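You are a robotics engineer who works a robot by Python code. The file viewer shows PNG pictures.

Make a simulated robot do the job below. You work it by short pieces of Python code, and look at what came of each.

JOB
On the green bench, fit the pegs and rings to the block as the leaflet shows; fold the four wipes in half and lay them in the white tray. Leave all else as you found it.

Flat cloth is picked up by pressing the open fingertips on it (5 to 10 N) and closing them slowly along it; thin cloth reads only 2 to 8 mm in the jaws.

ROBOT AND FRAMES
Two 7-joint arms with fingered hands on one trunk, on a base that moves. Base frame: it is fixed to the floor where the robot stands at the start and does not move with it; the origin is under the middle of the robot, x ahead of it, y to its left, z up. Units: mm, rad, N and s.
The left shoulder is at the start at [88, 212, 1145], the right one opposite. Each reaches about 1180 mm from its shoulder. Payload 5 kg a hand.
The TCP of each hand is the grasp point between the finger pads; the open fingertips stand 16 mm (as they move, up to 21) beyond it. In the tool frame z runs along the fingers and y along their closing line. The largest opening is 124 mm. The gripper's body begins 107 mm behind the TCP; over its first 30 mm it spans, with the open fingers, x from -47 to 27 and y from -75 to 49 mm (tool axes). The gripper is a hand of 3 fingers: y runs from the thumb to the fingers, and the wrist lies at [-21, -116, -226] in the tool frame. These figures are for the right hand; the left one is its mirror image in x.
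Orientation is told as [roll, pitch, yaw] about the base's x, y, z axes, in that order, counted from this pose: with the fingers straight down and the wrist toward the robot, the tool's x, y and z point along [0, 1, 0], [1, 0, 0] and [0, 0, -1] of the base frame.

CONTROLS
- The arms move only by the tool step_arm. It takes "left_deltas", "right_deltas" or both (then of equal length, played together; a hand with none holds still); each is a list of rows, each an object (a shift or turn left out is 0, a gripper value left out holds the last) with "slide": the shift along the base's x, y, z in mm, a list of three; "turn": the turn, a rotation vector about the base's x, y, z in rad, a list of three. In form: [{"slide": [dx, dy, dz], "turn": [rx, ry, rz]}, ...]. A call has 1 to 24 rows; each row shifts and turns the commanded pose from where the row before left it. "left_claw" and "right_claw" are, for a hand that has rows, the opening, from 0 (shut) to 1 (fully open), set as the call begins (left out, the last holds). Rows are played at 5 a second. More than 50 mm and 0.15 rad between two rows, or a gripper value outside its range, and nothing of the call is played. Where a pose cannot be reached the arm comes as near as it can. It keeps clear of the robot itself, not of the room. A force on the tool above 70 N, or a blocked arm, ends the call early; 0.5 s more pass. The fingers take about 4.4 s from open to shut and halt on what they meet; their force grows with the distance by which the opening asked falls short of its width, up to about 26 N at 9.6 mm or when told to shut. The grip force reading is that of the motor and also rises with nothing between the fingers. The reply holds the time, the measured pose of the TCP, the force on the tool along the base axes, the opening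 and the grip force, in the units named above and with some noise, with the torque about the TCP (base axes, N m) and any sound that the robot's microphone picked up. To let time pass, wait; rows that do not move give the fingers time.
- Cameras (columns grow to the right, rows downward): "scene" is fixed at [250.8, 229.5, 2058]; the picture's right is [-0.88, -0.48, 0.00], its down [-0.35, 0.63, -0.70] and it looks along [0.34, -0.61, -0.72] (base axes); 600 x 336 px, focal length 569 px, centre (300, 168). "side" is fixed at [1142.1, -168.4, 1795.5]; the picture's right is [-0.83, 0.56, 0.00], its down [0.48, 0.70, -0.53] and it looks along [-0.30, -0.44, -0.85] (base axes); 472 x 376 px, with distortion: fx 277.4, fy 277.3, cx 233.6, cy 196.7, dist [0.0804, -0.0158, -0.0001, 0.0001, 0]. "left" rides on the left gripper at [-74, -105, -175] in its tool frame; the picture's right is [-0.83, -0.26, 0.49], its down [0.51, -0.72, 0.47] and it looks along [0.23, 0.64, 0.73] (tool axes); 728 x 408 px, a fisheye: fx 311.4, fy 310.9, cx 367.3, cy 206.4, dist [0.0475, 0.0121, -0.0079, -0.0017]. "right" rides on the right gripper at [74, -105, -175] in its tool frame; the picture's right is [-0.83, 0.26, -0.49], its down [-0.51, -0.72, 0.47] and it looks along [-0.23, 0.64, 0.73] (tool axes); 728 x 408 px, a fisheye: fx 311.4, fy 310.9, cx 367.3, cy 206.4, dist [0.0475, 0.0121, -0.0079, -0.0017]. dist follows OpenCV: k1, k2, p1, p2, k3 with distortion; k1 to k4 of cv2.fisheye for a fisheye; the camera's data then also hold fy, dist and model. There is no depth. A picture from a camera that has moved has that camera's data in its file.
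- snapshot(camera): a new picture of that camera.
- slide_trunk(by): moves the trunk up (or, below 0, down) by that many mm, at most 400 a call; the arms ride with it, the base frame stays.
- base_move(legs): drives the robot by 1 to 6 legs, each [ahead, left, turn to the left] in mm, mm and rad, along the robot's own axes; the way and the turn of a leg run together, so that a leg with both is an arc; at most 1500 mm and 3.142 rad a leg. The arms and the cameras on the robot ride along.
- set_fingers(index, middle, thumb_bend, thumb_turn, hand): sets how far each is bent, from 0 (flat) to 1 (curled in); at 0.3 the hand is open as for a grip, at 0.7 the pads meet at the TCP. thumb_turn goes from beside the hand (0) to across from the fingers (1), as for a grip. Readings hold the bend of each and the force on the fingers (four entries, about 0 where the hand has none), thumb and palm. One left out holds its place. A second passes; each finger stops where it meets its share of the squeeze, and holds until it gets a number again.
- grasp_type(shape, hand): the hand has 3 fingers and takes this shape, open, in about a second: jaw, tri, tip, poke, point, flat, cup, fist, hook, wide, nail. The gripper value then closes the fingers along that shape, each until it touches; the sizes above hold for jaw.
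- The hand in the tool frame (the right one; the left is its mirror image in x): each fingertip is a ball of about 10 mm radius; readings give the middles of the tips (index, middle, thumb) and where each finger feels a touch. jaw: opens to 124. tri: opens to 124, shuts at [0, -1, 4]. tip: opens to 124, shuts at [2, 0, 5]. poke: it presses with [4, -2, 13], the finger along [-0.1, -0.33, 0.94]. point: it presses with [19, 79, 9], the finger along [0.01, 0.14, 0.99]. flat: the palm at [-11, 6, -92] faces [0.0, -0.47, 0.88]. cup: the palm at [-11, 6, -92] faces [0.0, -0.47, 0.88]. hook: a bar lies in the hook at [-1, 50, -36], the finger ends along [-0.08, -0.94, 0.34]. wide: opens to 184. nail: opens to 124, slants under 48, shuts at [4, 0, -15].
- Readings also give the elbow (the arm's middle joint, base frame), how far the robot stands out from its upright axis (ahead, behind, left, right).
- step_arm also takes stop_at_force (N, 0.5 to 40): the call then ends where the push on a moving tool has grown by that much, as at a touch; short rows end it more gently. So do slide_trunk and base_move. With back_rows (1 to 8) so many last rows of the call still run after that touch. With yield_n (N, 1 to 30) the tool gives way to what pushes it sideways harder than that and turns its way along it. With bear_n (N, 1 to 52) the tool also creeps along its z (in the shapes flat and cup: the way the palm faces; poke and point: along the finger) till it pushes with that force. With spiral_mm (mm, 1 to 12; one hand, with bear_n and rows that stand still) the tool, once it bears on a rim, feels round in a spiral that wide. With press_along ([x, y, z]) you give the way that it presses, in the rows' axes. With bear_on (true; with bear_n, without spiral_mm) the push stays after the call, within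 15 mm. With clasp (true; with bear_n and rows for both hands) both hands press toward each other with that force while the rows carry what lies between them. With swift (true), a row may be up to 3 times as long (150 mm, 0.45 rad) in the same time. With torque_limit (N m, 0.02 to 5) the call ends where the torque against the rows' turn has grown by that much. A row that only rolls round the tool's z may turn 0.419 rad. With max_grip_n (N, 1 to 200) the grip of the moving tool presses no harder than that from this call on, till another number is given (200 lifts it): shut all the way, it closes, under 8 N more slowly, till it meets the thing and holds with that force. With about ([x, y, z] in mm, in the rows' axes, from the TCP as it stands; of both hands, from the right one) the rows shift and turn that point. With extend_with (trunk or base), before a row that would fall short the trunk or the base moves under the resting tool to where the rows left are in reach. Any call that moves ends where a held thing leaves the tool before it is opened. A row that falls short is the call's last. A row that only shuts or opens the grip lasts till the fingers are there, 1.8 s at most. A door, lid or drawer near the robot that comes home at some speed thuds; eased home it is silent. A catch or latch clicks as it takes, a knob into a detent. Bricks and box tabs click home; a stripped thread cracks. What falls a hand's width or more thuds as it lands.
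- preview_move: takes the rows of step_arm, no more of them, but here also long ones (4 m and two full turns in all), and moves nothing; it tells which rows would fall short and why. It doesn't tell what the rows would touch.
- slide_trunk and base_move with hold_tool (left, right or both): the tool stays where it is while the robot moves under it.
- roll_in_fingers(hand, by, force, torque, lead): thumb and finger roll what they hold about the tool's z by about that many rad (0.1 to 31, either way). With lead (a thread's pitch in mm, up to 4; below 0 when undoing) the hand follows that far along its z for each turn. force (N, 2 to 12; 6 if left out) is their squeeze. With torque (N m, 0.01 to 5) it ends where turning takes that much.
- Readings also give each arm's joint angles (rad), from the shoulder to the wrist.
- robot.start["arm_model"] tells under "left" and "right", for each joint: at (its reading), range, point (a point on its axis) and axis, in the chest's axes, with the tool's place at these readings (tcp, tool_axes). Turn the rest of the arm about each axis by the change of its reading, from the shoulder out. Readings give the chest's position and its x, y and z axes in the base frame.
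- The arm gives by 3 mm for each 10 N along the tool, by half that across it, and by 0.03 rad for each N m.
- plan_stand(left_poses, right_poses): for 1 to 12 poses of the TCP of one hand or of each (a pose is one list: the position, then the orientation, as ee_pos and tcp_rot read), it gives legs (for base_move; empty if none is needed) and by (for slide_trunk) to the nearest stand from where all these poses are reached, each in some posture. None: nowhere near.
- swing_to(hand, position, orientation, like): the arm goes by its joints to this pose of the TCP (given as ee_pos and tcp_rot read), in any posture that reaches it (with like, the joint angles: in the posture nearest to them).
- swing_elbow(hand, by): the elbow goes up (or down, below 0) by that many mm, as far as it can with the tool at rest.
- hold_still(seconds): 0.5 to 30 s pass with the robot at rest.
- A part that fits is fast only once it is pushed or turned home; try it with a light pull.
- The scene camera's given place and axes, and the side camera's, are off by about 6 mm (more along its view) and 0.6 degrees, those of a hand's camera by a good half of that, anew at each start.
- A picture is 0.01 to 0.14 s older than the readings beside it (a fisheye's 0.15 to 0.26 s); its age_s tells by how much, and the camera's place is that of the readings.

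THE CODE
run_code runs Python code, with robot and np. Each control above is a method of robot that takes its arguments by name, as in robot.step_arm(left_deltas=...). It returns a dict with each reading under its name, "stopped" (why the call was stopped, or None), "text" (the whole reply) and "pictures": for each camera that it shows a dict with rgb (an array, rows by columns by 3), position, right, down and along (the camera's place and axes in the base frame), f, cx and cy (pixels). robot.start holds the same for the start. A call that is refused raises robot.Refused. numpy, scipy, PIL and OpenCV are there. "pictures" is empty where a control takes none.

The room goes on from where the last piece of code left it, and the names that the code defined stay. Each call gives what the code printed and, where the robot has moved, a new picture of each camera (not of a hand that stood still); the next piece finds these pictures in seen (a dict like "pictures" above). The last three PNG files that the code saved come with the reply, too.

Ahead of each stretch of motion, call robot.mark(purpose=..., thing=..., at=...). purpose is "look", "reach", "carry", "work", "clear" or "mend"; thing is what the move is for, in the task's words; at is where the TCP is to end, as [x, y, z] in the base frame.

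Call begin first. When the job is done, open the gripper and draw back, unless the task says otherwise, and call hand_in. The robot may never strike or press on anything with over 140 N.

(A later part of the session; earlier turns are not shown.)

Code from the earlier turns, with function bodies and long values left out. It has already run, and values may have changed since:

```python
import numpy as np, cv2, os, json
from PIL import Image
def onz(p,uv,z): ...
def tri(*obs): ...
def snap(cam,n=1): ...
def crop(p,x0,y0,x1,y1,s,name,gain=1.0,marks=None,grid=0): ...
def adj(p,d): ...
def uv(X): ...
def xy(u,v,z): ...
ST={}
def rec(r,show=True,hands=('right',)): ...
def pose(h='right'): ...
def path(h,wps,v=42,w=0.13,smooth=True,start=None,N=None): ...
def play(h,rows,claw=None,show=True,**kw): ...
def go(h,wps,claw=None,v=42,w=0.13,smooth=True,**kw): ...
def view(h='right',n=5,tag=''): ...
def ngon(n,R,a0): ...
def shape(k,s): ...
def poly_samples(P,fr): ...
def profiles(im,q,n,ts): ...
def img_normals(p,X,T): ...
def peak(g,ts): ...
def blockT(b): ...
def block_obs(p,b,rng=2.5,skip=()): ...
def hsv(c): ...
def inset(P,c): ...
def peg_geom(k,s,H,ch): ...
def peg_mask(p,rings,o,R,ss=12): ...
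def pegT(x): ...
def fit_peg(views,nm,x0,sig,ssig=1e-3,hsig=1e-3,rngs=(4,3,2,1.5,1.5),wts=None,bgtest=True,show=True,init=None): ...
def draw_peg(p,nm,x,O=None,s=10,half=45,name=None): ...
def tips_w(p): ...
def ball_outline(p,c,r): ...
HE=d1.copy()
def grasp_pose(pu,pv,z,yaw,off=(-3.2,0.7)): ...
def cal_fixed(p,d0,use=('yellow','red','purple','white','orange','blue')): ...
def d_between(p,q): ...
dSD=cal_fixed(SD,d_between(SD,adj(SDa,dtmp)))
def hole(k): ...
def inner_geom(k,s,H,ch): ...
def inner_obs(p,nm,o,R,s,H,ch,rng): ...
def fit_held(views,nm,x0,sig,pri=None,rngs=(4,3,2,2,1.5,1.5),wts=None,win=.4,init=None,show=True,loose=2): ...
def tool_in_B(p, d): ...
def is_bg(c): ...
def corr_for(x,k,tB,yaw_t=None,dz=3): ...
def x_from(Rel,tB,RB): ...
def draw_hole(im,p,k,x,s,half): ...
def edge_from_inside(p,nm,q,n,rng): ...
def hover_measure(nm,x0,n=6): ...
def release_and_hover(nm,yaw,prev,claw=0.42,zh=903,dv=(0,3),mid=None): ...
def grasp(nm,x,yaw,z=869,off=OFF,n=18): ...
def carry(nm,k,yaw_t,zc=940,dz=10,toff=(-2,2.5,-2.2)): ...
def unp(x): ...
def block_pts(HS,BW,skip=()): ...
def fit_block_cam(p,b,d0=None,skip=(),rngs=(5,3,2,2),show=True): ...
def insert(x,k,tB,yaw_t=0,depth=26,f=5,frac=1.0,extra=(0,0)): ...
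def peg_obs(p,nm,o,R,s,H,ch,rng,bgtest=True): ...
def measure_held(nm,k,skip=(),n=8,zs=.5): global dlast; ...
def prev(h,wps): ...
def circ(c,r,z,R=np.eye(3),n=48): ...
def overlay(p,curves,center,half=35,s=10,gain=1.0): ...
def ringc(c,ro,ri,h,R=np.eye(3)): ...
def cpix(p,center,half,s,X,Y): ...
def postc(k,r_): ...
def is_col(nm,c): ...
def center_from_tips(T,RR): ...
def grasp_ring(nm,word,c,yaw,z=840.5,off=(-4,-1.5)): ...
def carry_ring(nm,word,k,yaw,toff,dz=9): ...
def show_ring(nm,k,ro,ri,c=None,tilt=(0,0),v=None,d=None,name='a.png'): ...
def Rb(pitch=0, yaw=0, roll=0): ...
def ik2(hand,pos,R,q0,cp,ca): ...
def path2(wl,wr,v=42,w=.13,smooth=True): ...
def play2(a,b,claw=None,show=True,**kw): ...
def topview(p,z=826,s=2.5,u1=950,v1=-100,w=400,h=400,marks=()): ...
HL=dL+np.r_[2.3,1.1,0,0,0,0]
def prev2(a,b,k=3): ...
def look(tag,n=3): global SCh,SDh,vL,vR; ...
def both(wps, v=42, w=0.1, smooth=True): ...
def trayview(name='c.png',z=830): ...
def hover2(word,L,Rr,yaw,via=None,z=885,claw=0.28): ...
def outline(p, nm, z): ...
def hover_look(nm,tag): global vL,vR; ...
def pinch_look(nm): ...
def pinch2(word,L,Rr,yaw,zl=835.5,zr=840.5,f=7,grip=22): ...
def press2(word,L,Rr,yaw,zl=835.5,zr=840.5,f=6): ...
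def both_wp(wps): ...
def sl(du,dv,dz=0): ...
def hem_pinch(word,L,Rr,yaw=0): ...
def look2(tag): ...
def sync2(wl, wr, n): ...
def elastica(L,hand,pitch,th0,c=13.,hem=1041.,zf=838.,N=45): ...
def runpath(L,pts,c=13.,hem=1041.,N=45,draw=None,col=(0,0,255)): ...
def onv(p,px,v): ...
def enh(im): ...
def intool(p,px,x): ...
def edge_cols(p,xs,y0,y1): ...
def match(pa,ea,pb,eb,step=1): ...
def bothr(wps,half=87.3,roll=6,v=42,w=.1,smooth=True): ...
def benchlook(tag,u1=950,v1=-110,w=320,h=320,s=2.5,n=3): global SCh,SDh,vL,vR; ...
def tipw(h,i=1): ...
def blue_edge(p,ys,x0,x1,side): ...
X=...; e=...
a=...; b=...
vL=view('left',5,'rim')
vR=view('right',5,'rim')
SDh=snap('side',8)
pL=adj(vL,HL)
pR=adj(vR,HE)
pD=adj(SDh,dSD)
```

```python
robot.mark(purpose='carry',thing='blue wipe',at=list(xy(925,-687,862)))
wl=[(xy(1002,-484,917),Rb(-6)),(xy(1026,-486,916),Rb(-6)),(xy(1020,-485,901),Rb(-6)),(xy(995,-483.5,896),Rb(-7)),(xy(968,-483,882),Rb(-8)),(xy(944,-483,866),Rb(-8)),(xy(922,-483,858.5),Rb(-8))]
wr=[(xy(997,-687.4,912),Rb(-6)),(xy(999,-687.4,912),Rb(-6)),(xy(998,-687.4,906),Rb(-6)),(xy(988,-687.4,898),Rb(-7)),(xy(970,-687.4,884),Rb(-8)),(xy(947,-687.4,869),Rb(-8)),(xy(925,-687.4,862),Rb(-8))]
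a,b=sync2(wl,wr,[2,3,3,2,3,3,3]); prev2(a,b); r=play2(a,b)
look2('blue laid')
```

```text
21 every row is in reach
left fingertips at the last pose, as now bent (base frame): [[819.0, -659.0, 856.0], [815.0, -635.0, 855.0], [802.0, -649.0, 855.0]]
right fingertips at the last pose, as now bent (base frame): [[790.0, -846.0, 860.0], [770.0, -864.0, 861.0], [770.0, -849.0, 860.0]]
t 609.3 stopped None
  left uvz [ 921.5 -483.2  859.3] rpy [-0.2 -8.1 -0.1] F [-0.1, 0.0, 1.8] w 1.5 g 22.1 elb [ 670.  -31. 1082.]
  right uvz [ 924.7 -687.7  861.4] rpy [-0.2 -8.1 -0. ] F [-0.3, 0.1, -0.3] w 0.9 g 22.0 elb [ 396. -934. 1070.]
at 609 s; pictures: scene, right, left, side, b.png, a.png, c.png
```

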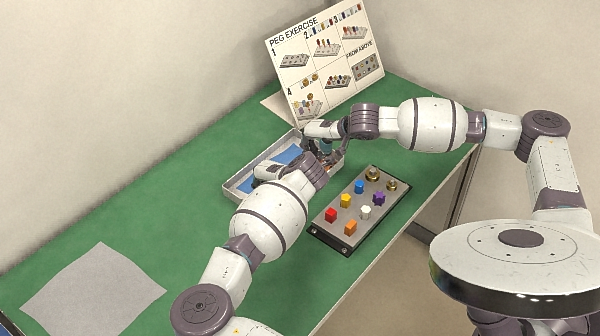

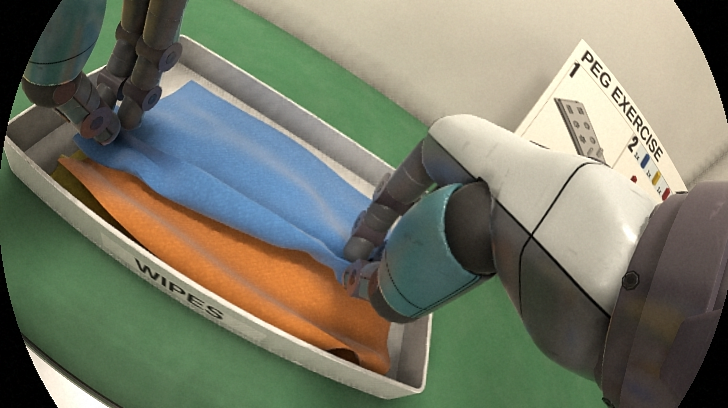

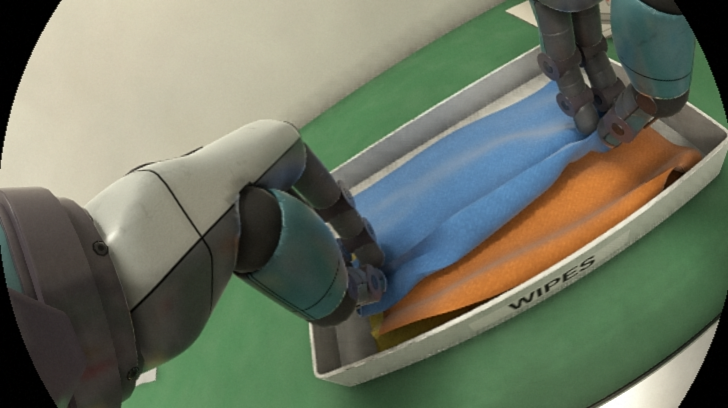

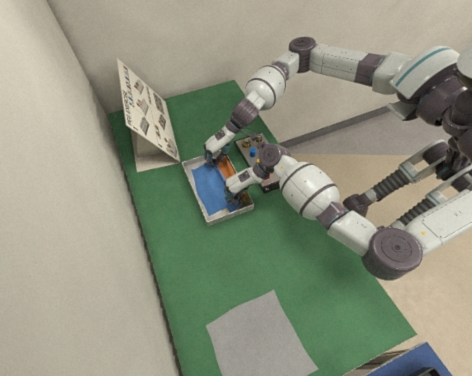

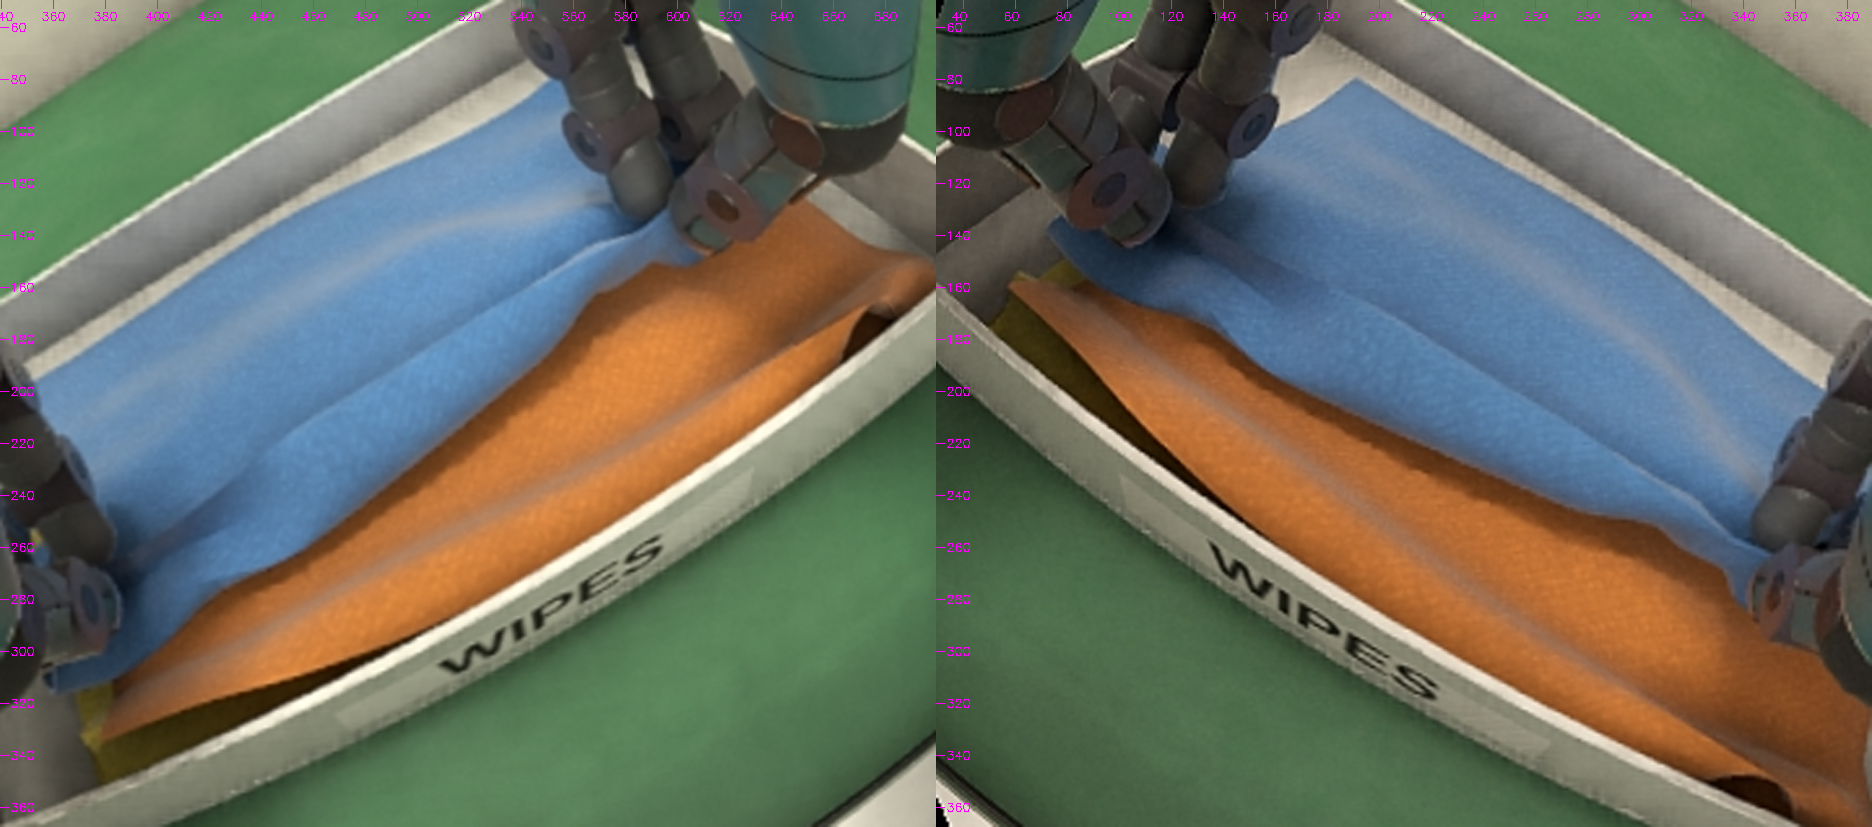

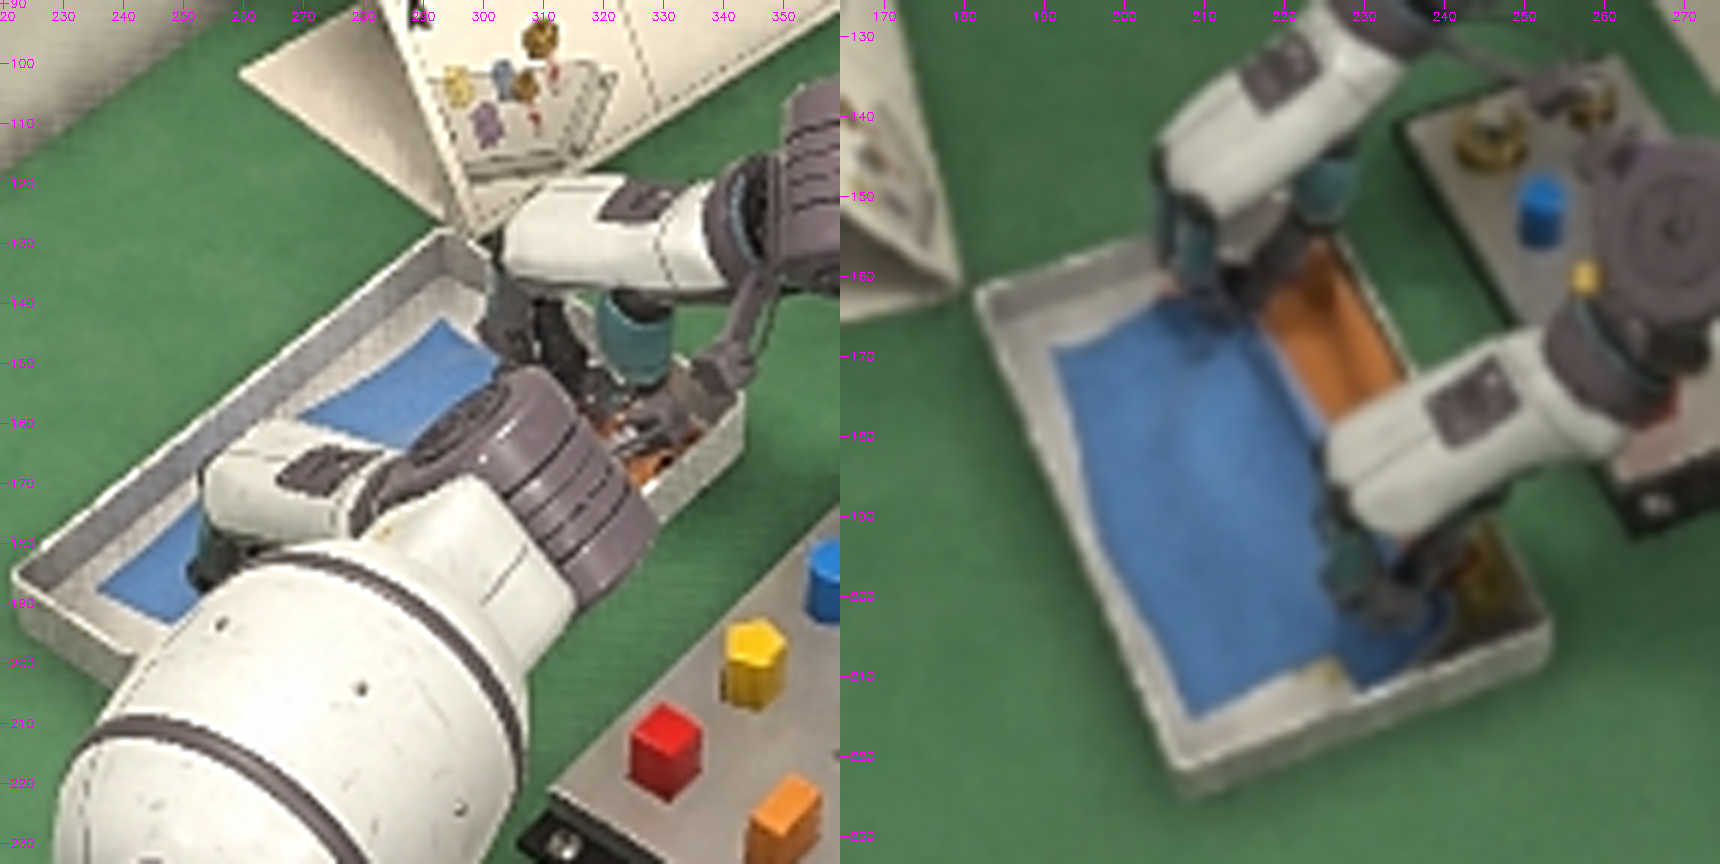

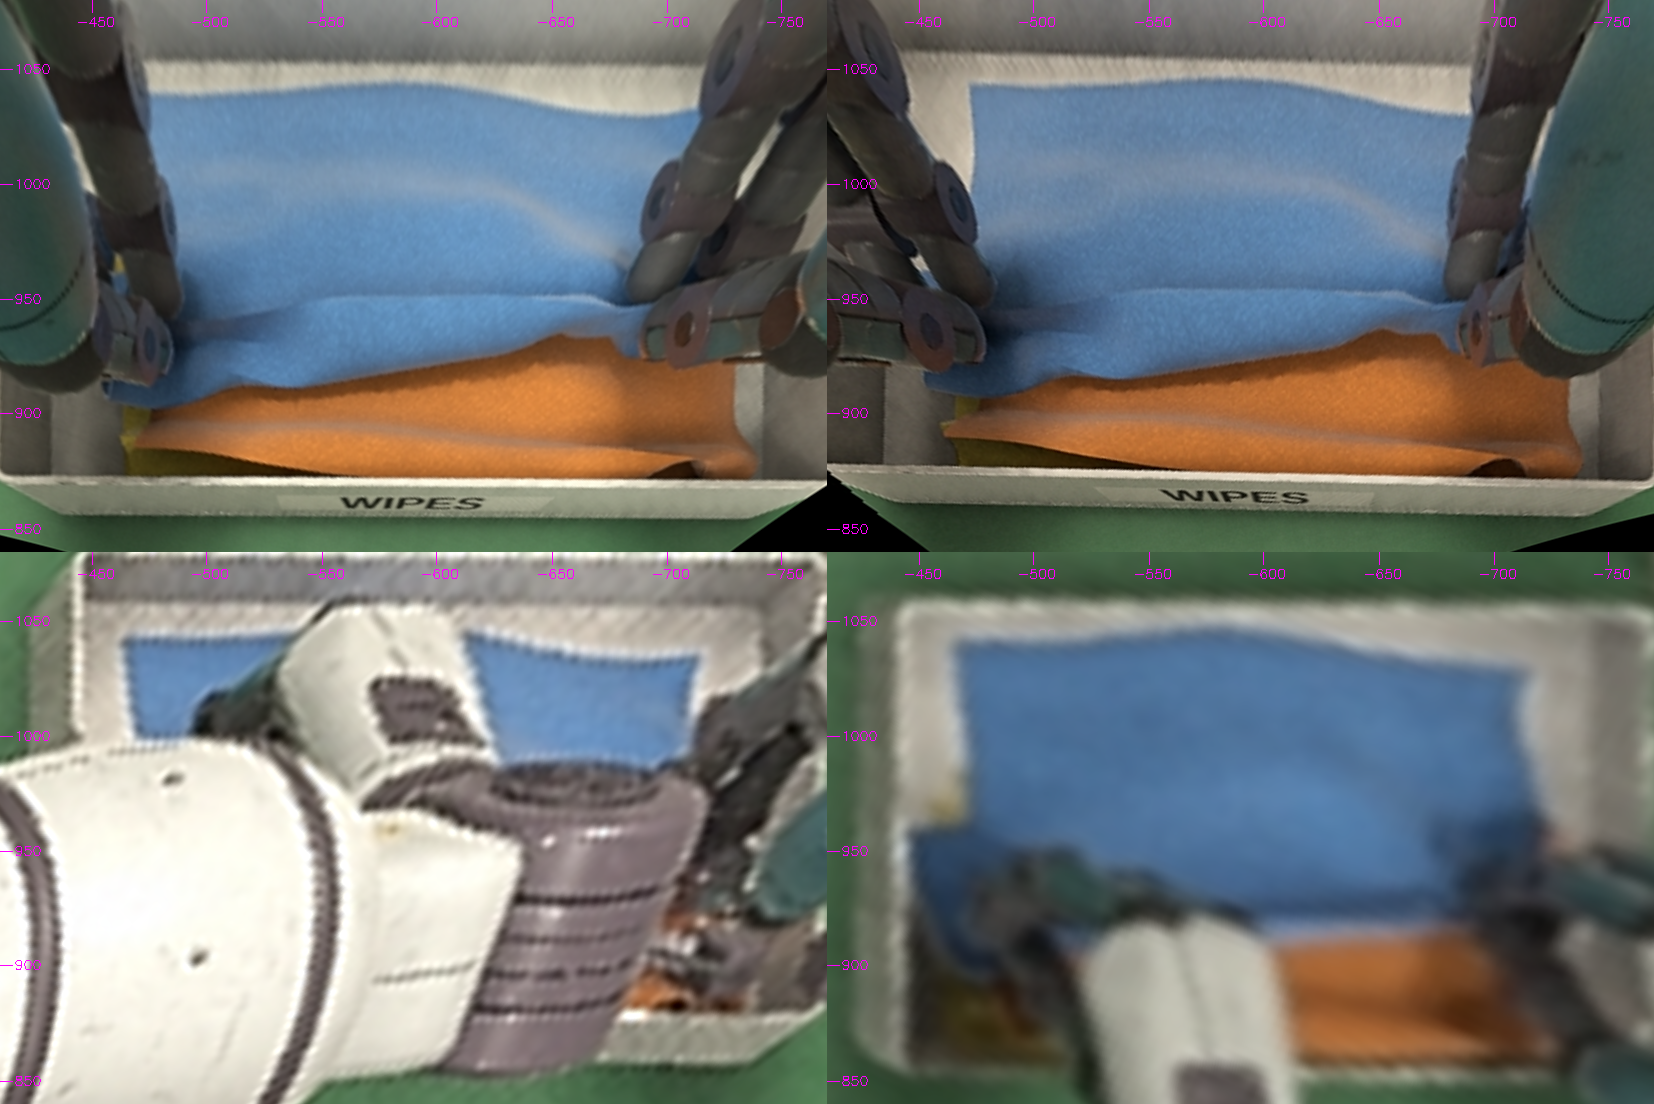

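```python
print(ST['text'])
print([k for k in ST])
Image.fromarray(np.hstack([crop(vL,335,220,455,340,7,None,grid=10,gain=1.5),crop(vR,55,80,175,200,7,None,grid=10,gain=1.5)])).save('a.png')
SDh=snap('side',8); crop(SDh,200,180,260,230,18,'b.png',grid=5,gain=1.6);
```

```text
clock: 609.3
left_ee_pos: [812.4, -650.2, 859.3]
left_tcp_rot: [-0.004, -0.142, -0.194]
left_contact_force: [-0.1, 0.0, 1.8]
left_ft_torque: [0.04, 0.13, 0.01]
left_width: 1.5
left_grip_force: 22.1
left_shape: jaw
left_bend: [0.71, 0.72, 0.67, 1.0]
left_finger forces: [0.0, 0.0, 0.0, 0.0, 0.0, 0.0]
left_fingertips: [[-6.8, 7.0, 4.2], [15.0, -0.8, 4.1], [-0.5, -11.1, 2.0]]
left_joint angles: [2.012, 0.182, -1.574, 1.588, 0.654, -1.436, 1.477]
left_elbow: [652.2, -158.0, 1082.0]
right_ee_pos: [776.5, -851.5, 861.4]
right_tcp_rot: [-0.003, -0.142, -0.192]
right_contact_force: [-0.3, 0.1, -0.3]
right_ft_torque: [0.0, -0.08, 0.0]
right_width: 0.9
right_grip_force: 22.0
right_shape: jaw
right_bend: [0.7, 0.73, 0.69, 1.0]
right_finger forces: [0.1, 0.0, 0.1, 0.1, 0.0, 0.1]
right_fingertips: [[8.2, 11.9, 4.7], [-13.0, -4.7, 0.4], [0.5, -6.1, 1.7]]
right_joint angles: [1.721, 1.176, -1.204, 1.822, 0.887, -0.963, 0.777]
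right_elbow: [211.0, -992.1, 1070.1]
left joints allow a turn about the tool's z of: [3.84, -1.92]
right joints allow a turn about the tool's z of: [2.443, -3.316]
trunk travel left (down, up): [-340.0, 224.0]
robot x, y, heading: [48.6, -305.0, -0.189]
stands out: [860.0, 290.0, 330.0, 730.0]
chest position: [121.2, -321.4, 1157.9]
chest axes: [[0.8221, -0.161, -0.5461], [0.1923, 0.9813, 0.0], [0.5359, -0.105, 0.8377]]
['stopped', 'text', 'clock', 'left_ee_pos', 'left_tcp_rot', 'left_contact_force', 'left_ft_torque', 'left_width', 'left_grip_force', 'left_shape', 'left_bend', 'left_finger forces', 'left_fingertips', 'left_joint angles', 'left_elbow', 'right_ee_pos', 'right_tcp_rot', 'right_contact_force', 'right_ft_torque', 'right_width', 'right_grip_force', 'right_shape', 'right_bend', 'right_finger forces', 'right_fingertips', 'right_joint angles', 'right_elbow', 'trunk travel left (down, up)', 'robot x, y, heading', 'stands out', 'chest position', 'chest axes', "right joints allow a turn about the tool's z of", 'left_mean force', 'right_mean force', 'right_touch', 'stopped in row 5 (right hand)', 'stopped in row 7 (right hand)', 'stopped in row 8 (right hand)', 'stopped in row 10 (right hand)', "left joints allow a turn about the tool's z of", 'left_touch', 'stopped in row 2 (right hand)', 'stopped in row 4 (right hand)', 'stopped in row 1 (left hand)', 'stopped in row 7 (left hand)']
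at 609 s; pictures: a.png, b.png
```

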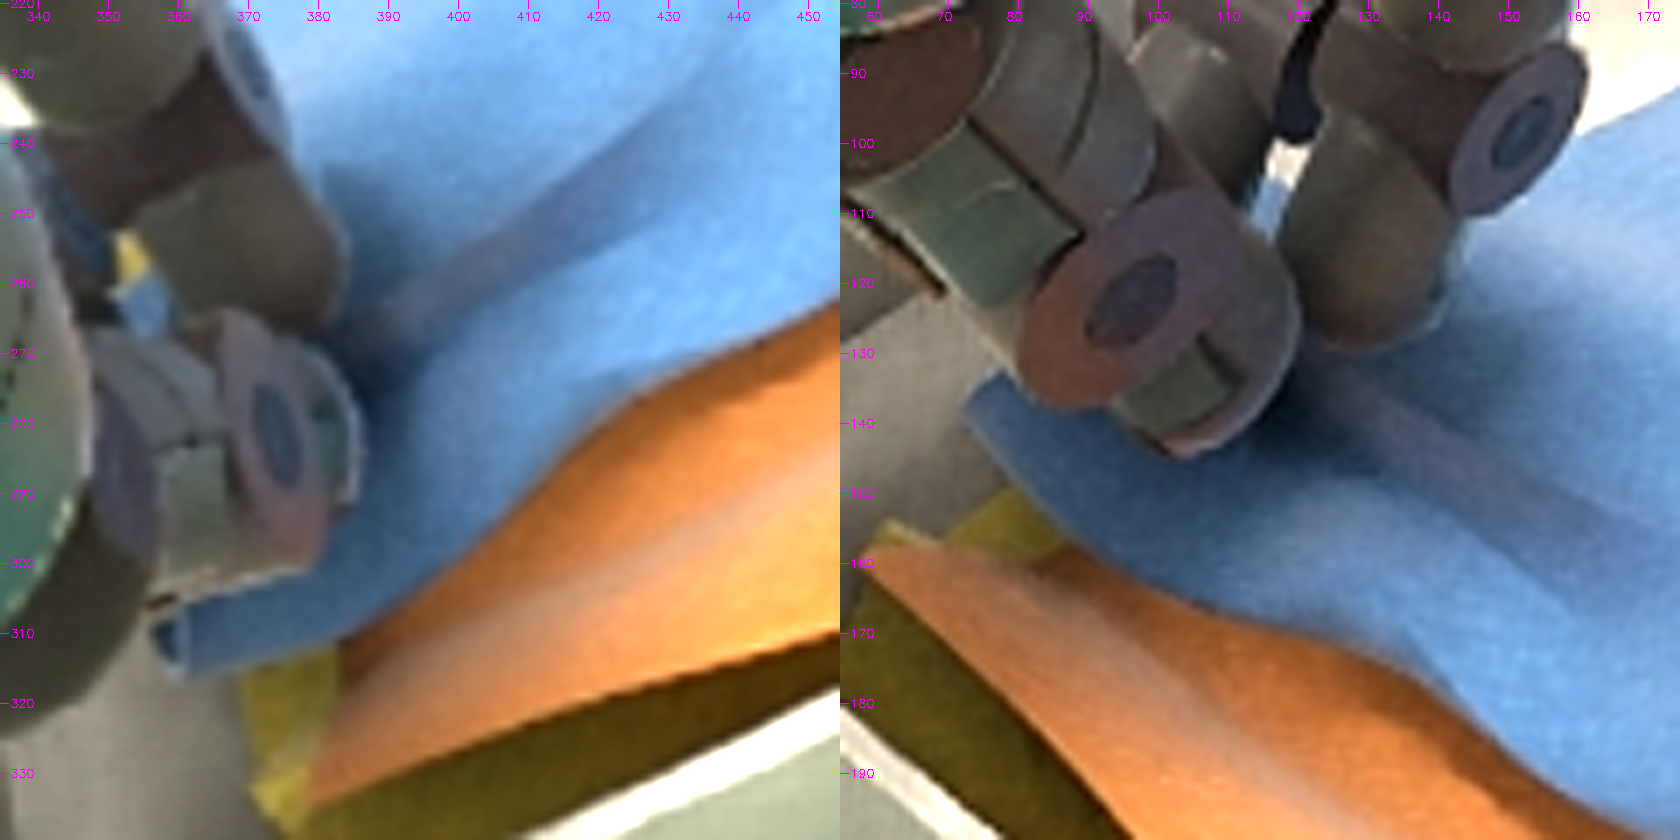

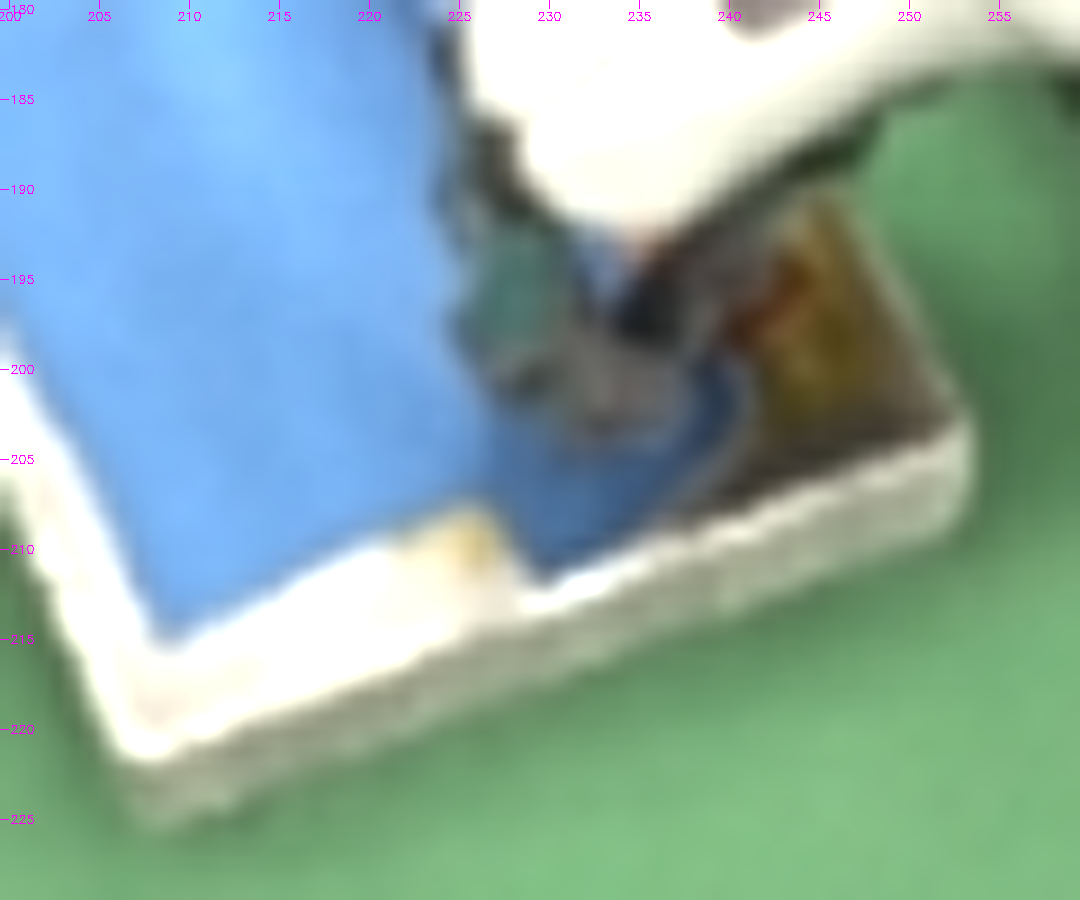

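```python
robot.mark(purpose='mend',thing='blue wipe',at=list(pose('left')[0]))
r=rec(robot.set_fingers(hand='left',middle=0.58),hands=('left',))
print(r['left_fingertips'],r['left_bend'],r['left_finger forces'])
vL=view('left',3,'mid off'); vR=view('right',3,'mid off')
Image.fromarray(np.hstack([crop(vL,335,220,455,340,7,None,grid=10,gain=1.5),crop(vR,55,80,175,200,7,None,grid=10,gain=1.5)])).save('a.png')
SDh=snap('side',6); crop(SDh,200,180,260,230,18,'b.png',grid=5,gain=1.6);
```

```text
t 610.7 stopped None
  left uvz [ 921.3 -483.3  859. ] rpy [-0.2 -8.  -0.1] F [-0.3, -0.2, 1.7] w 3.3 g 0.0 elb [ 670.  -31. 1082.]
[[-6.9, 8.3, 3.3], [15.2, 23.1, 3.9], [-0.1, -8.9, 0.8]] [0.71, 0.62, 0.68, 1.0] [0.1, 0.0, 0.1, 0.1, 0.0, 0.1]
at 611 s; pictures: scene, side, a.png, b.png
```

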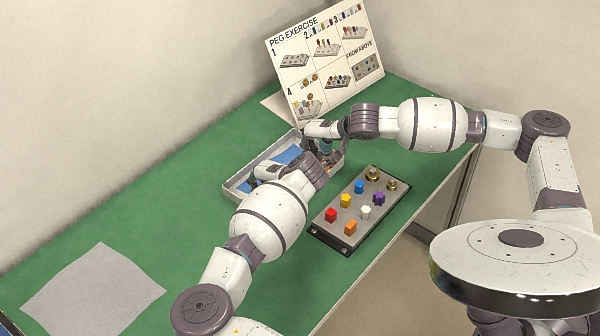

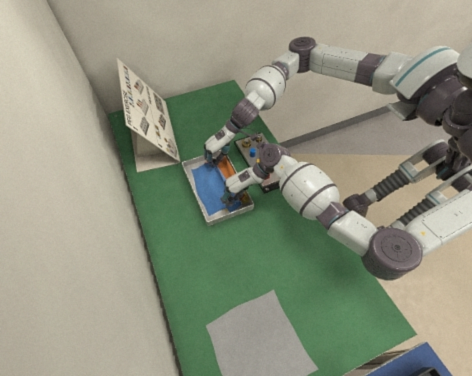

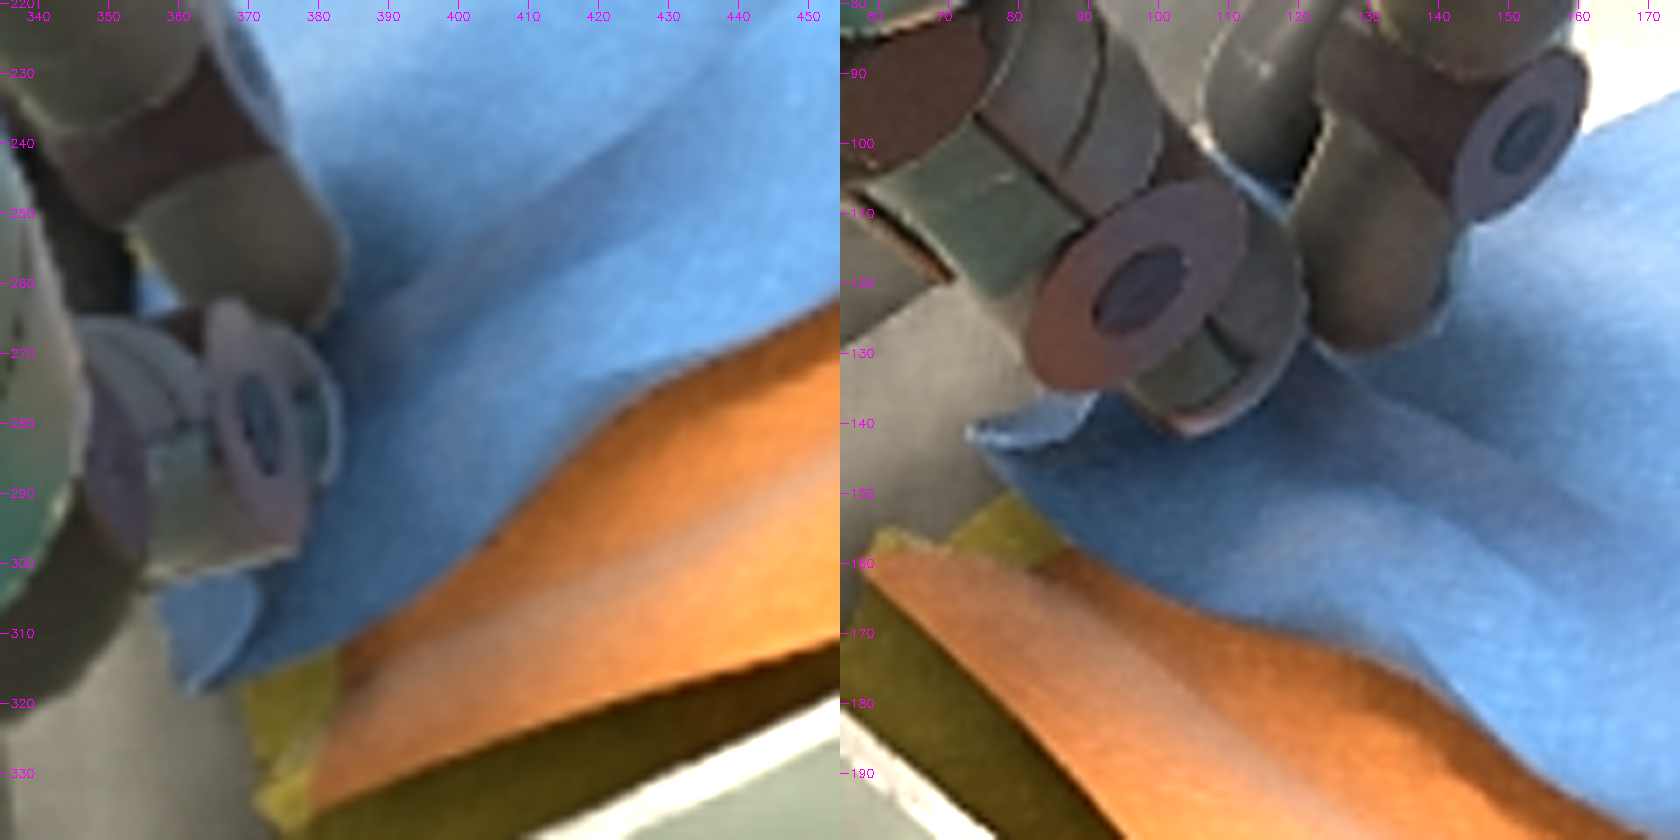

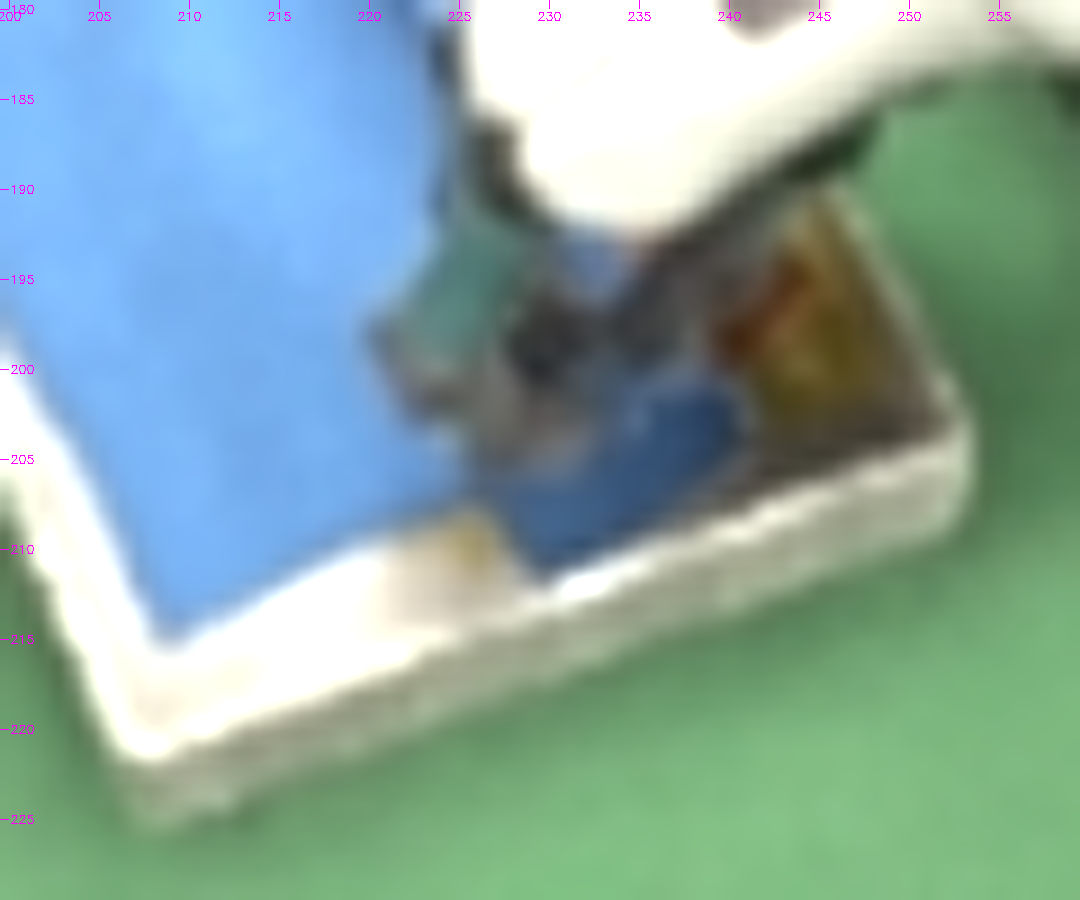

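```python
robot.mark(purpose='mend',thing='blue wipe',at=list(xy(945,-687,910)))
a,b=sync2([(xy(923,-483.2,872),Rb(-8)),(xy(942,-483.2,908),Rb(-8))],[(xy(926,-687.5,875),Rb(-8)),(xy(945,-687.5,910),Rb(-8))],[3,3])
r=play2(a,b)
print(r['left_fingertips'],r['left_bend'])
look2('relift')
```

```text
t 612.8 stopped None
  left uvz [ 942.4 -483.5  907.6] rpy [ 0.2 -8.3 -0.1] F [-0.2, -0.4, 1.8] w 3.0 g 0.1 elb [ 673.  -36. 1108.]
  right uvz [ 945.6 -687.4  910.9] rpy [-0.1 -8.  -0. ] F [0.2, -0.3, -0.2] w 0.9 g 21.5 elb [ 415. -926. 1080.]
[[-6.9, 8.3, 3.3], [15.2, 29.3, 4.4], [-0.2, -8.2, 0.6]] [0.71, 0.57, 0.67, 1.0]
at 613 s; pictures: scene, right, left, side, b.png, a.png, c.png
```

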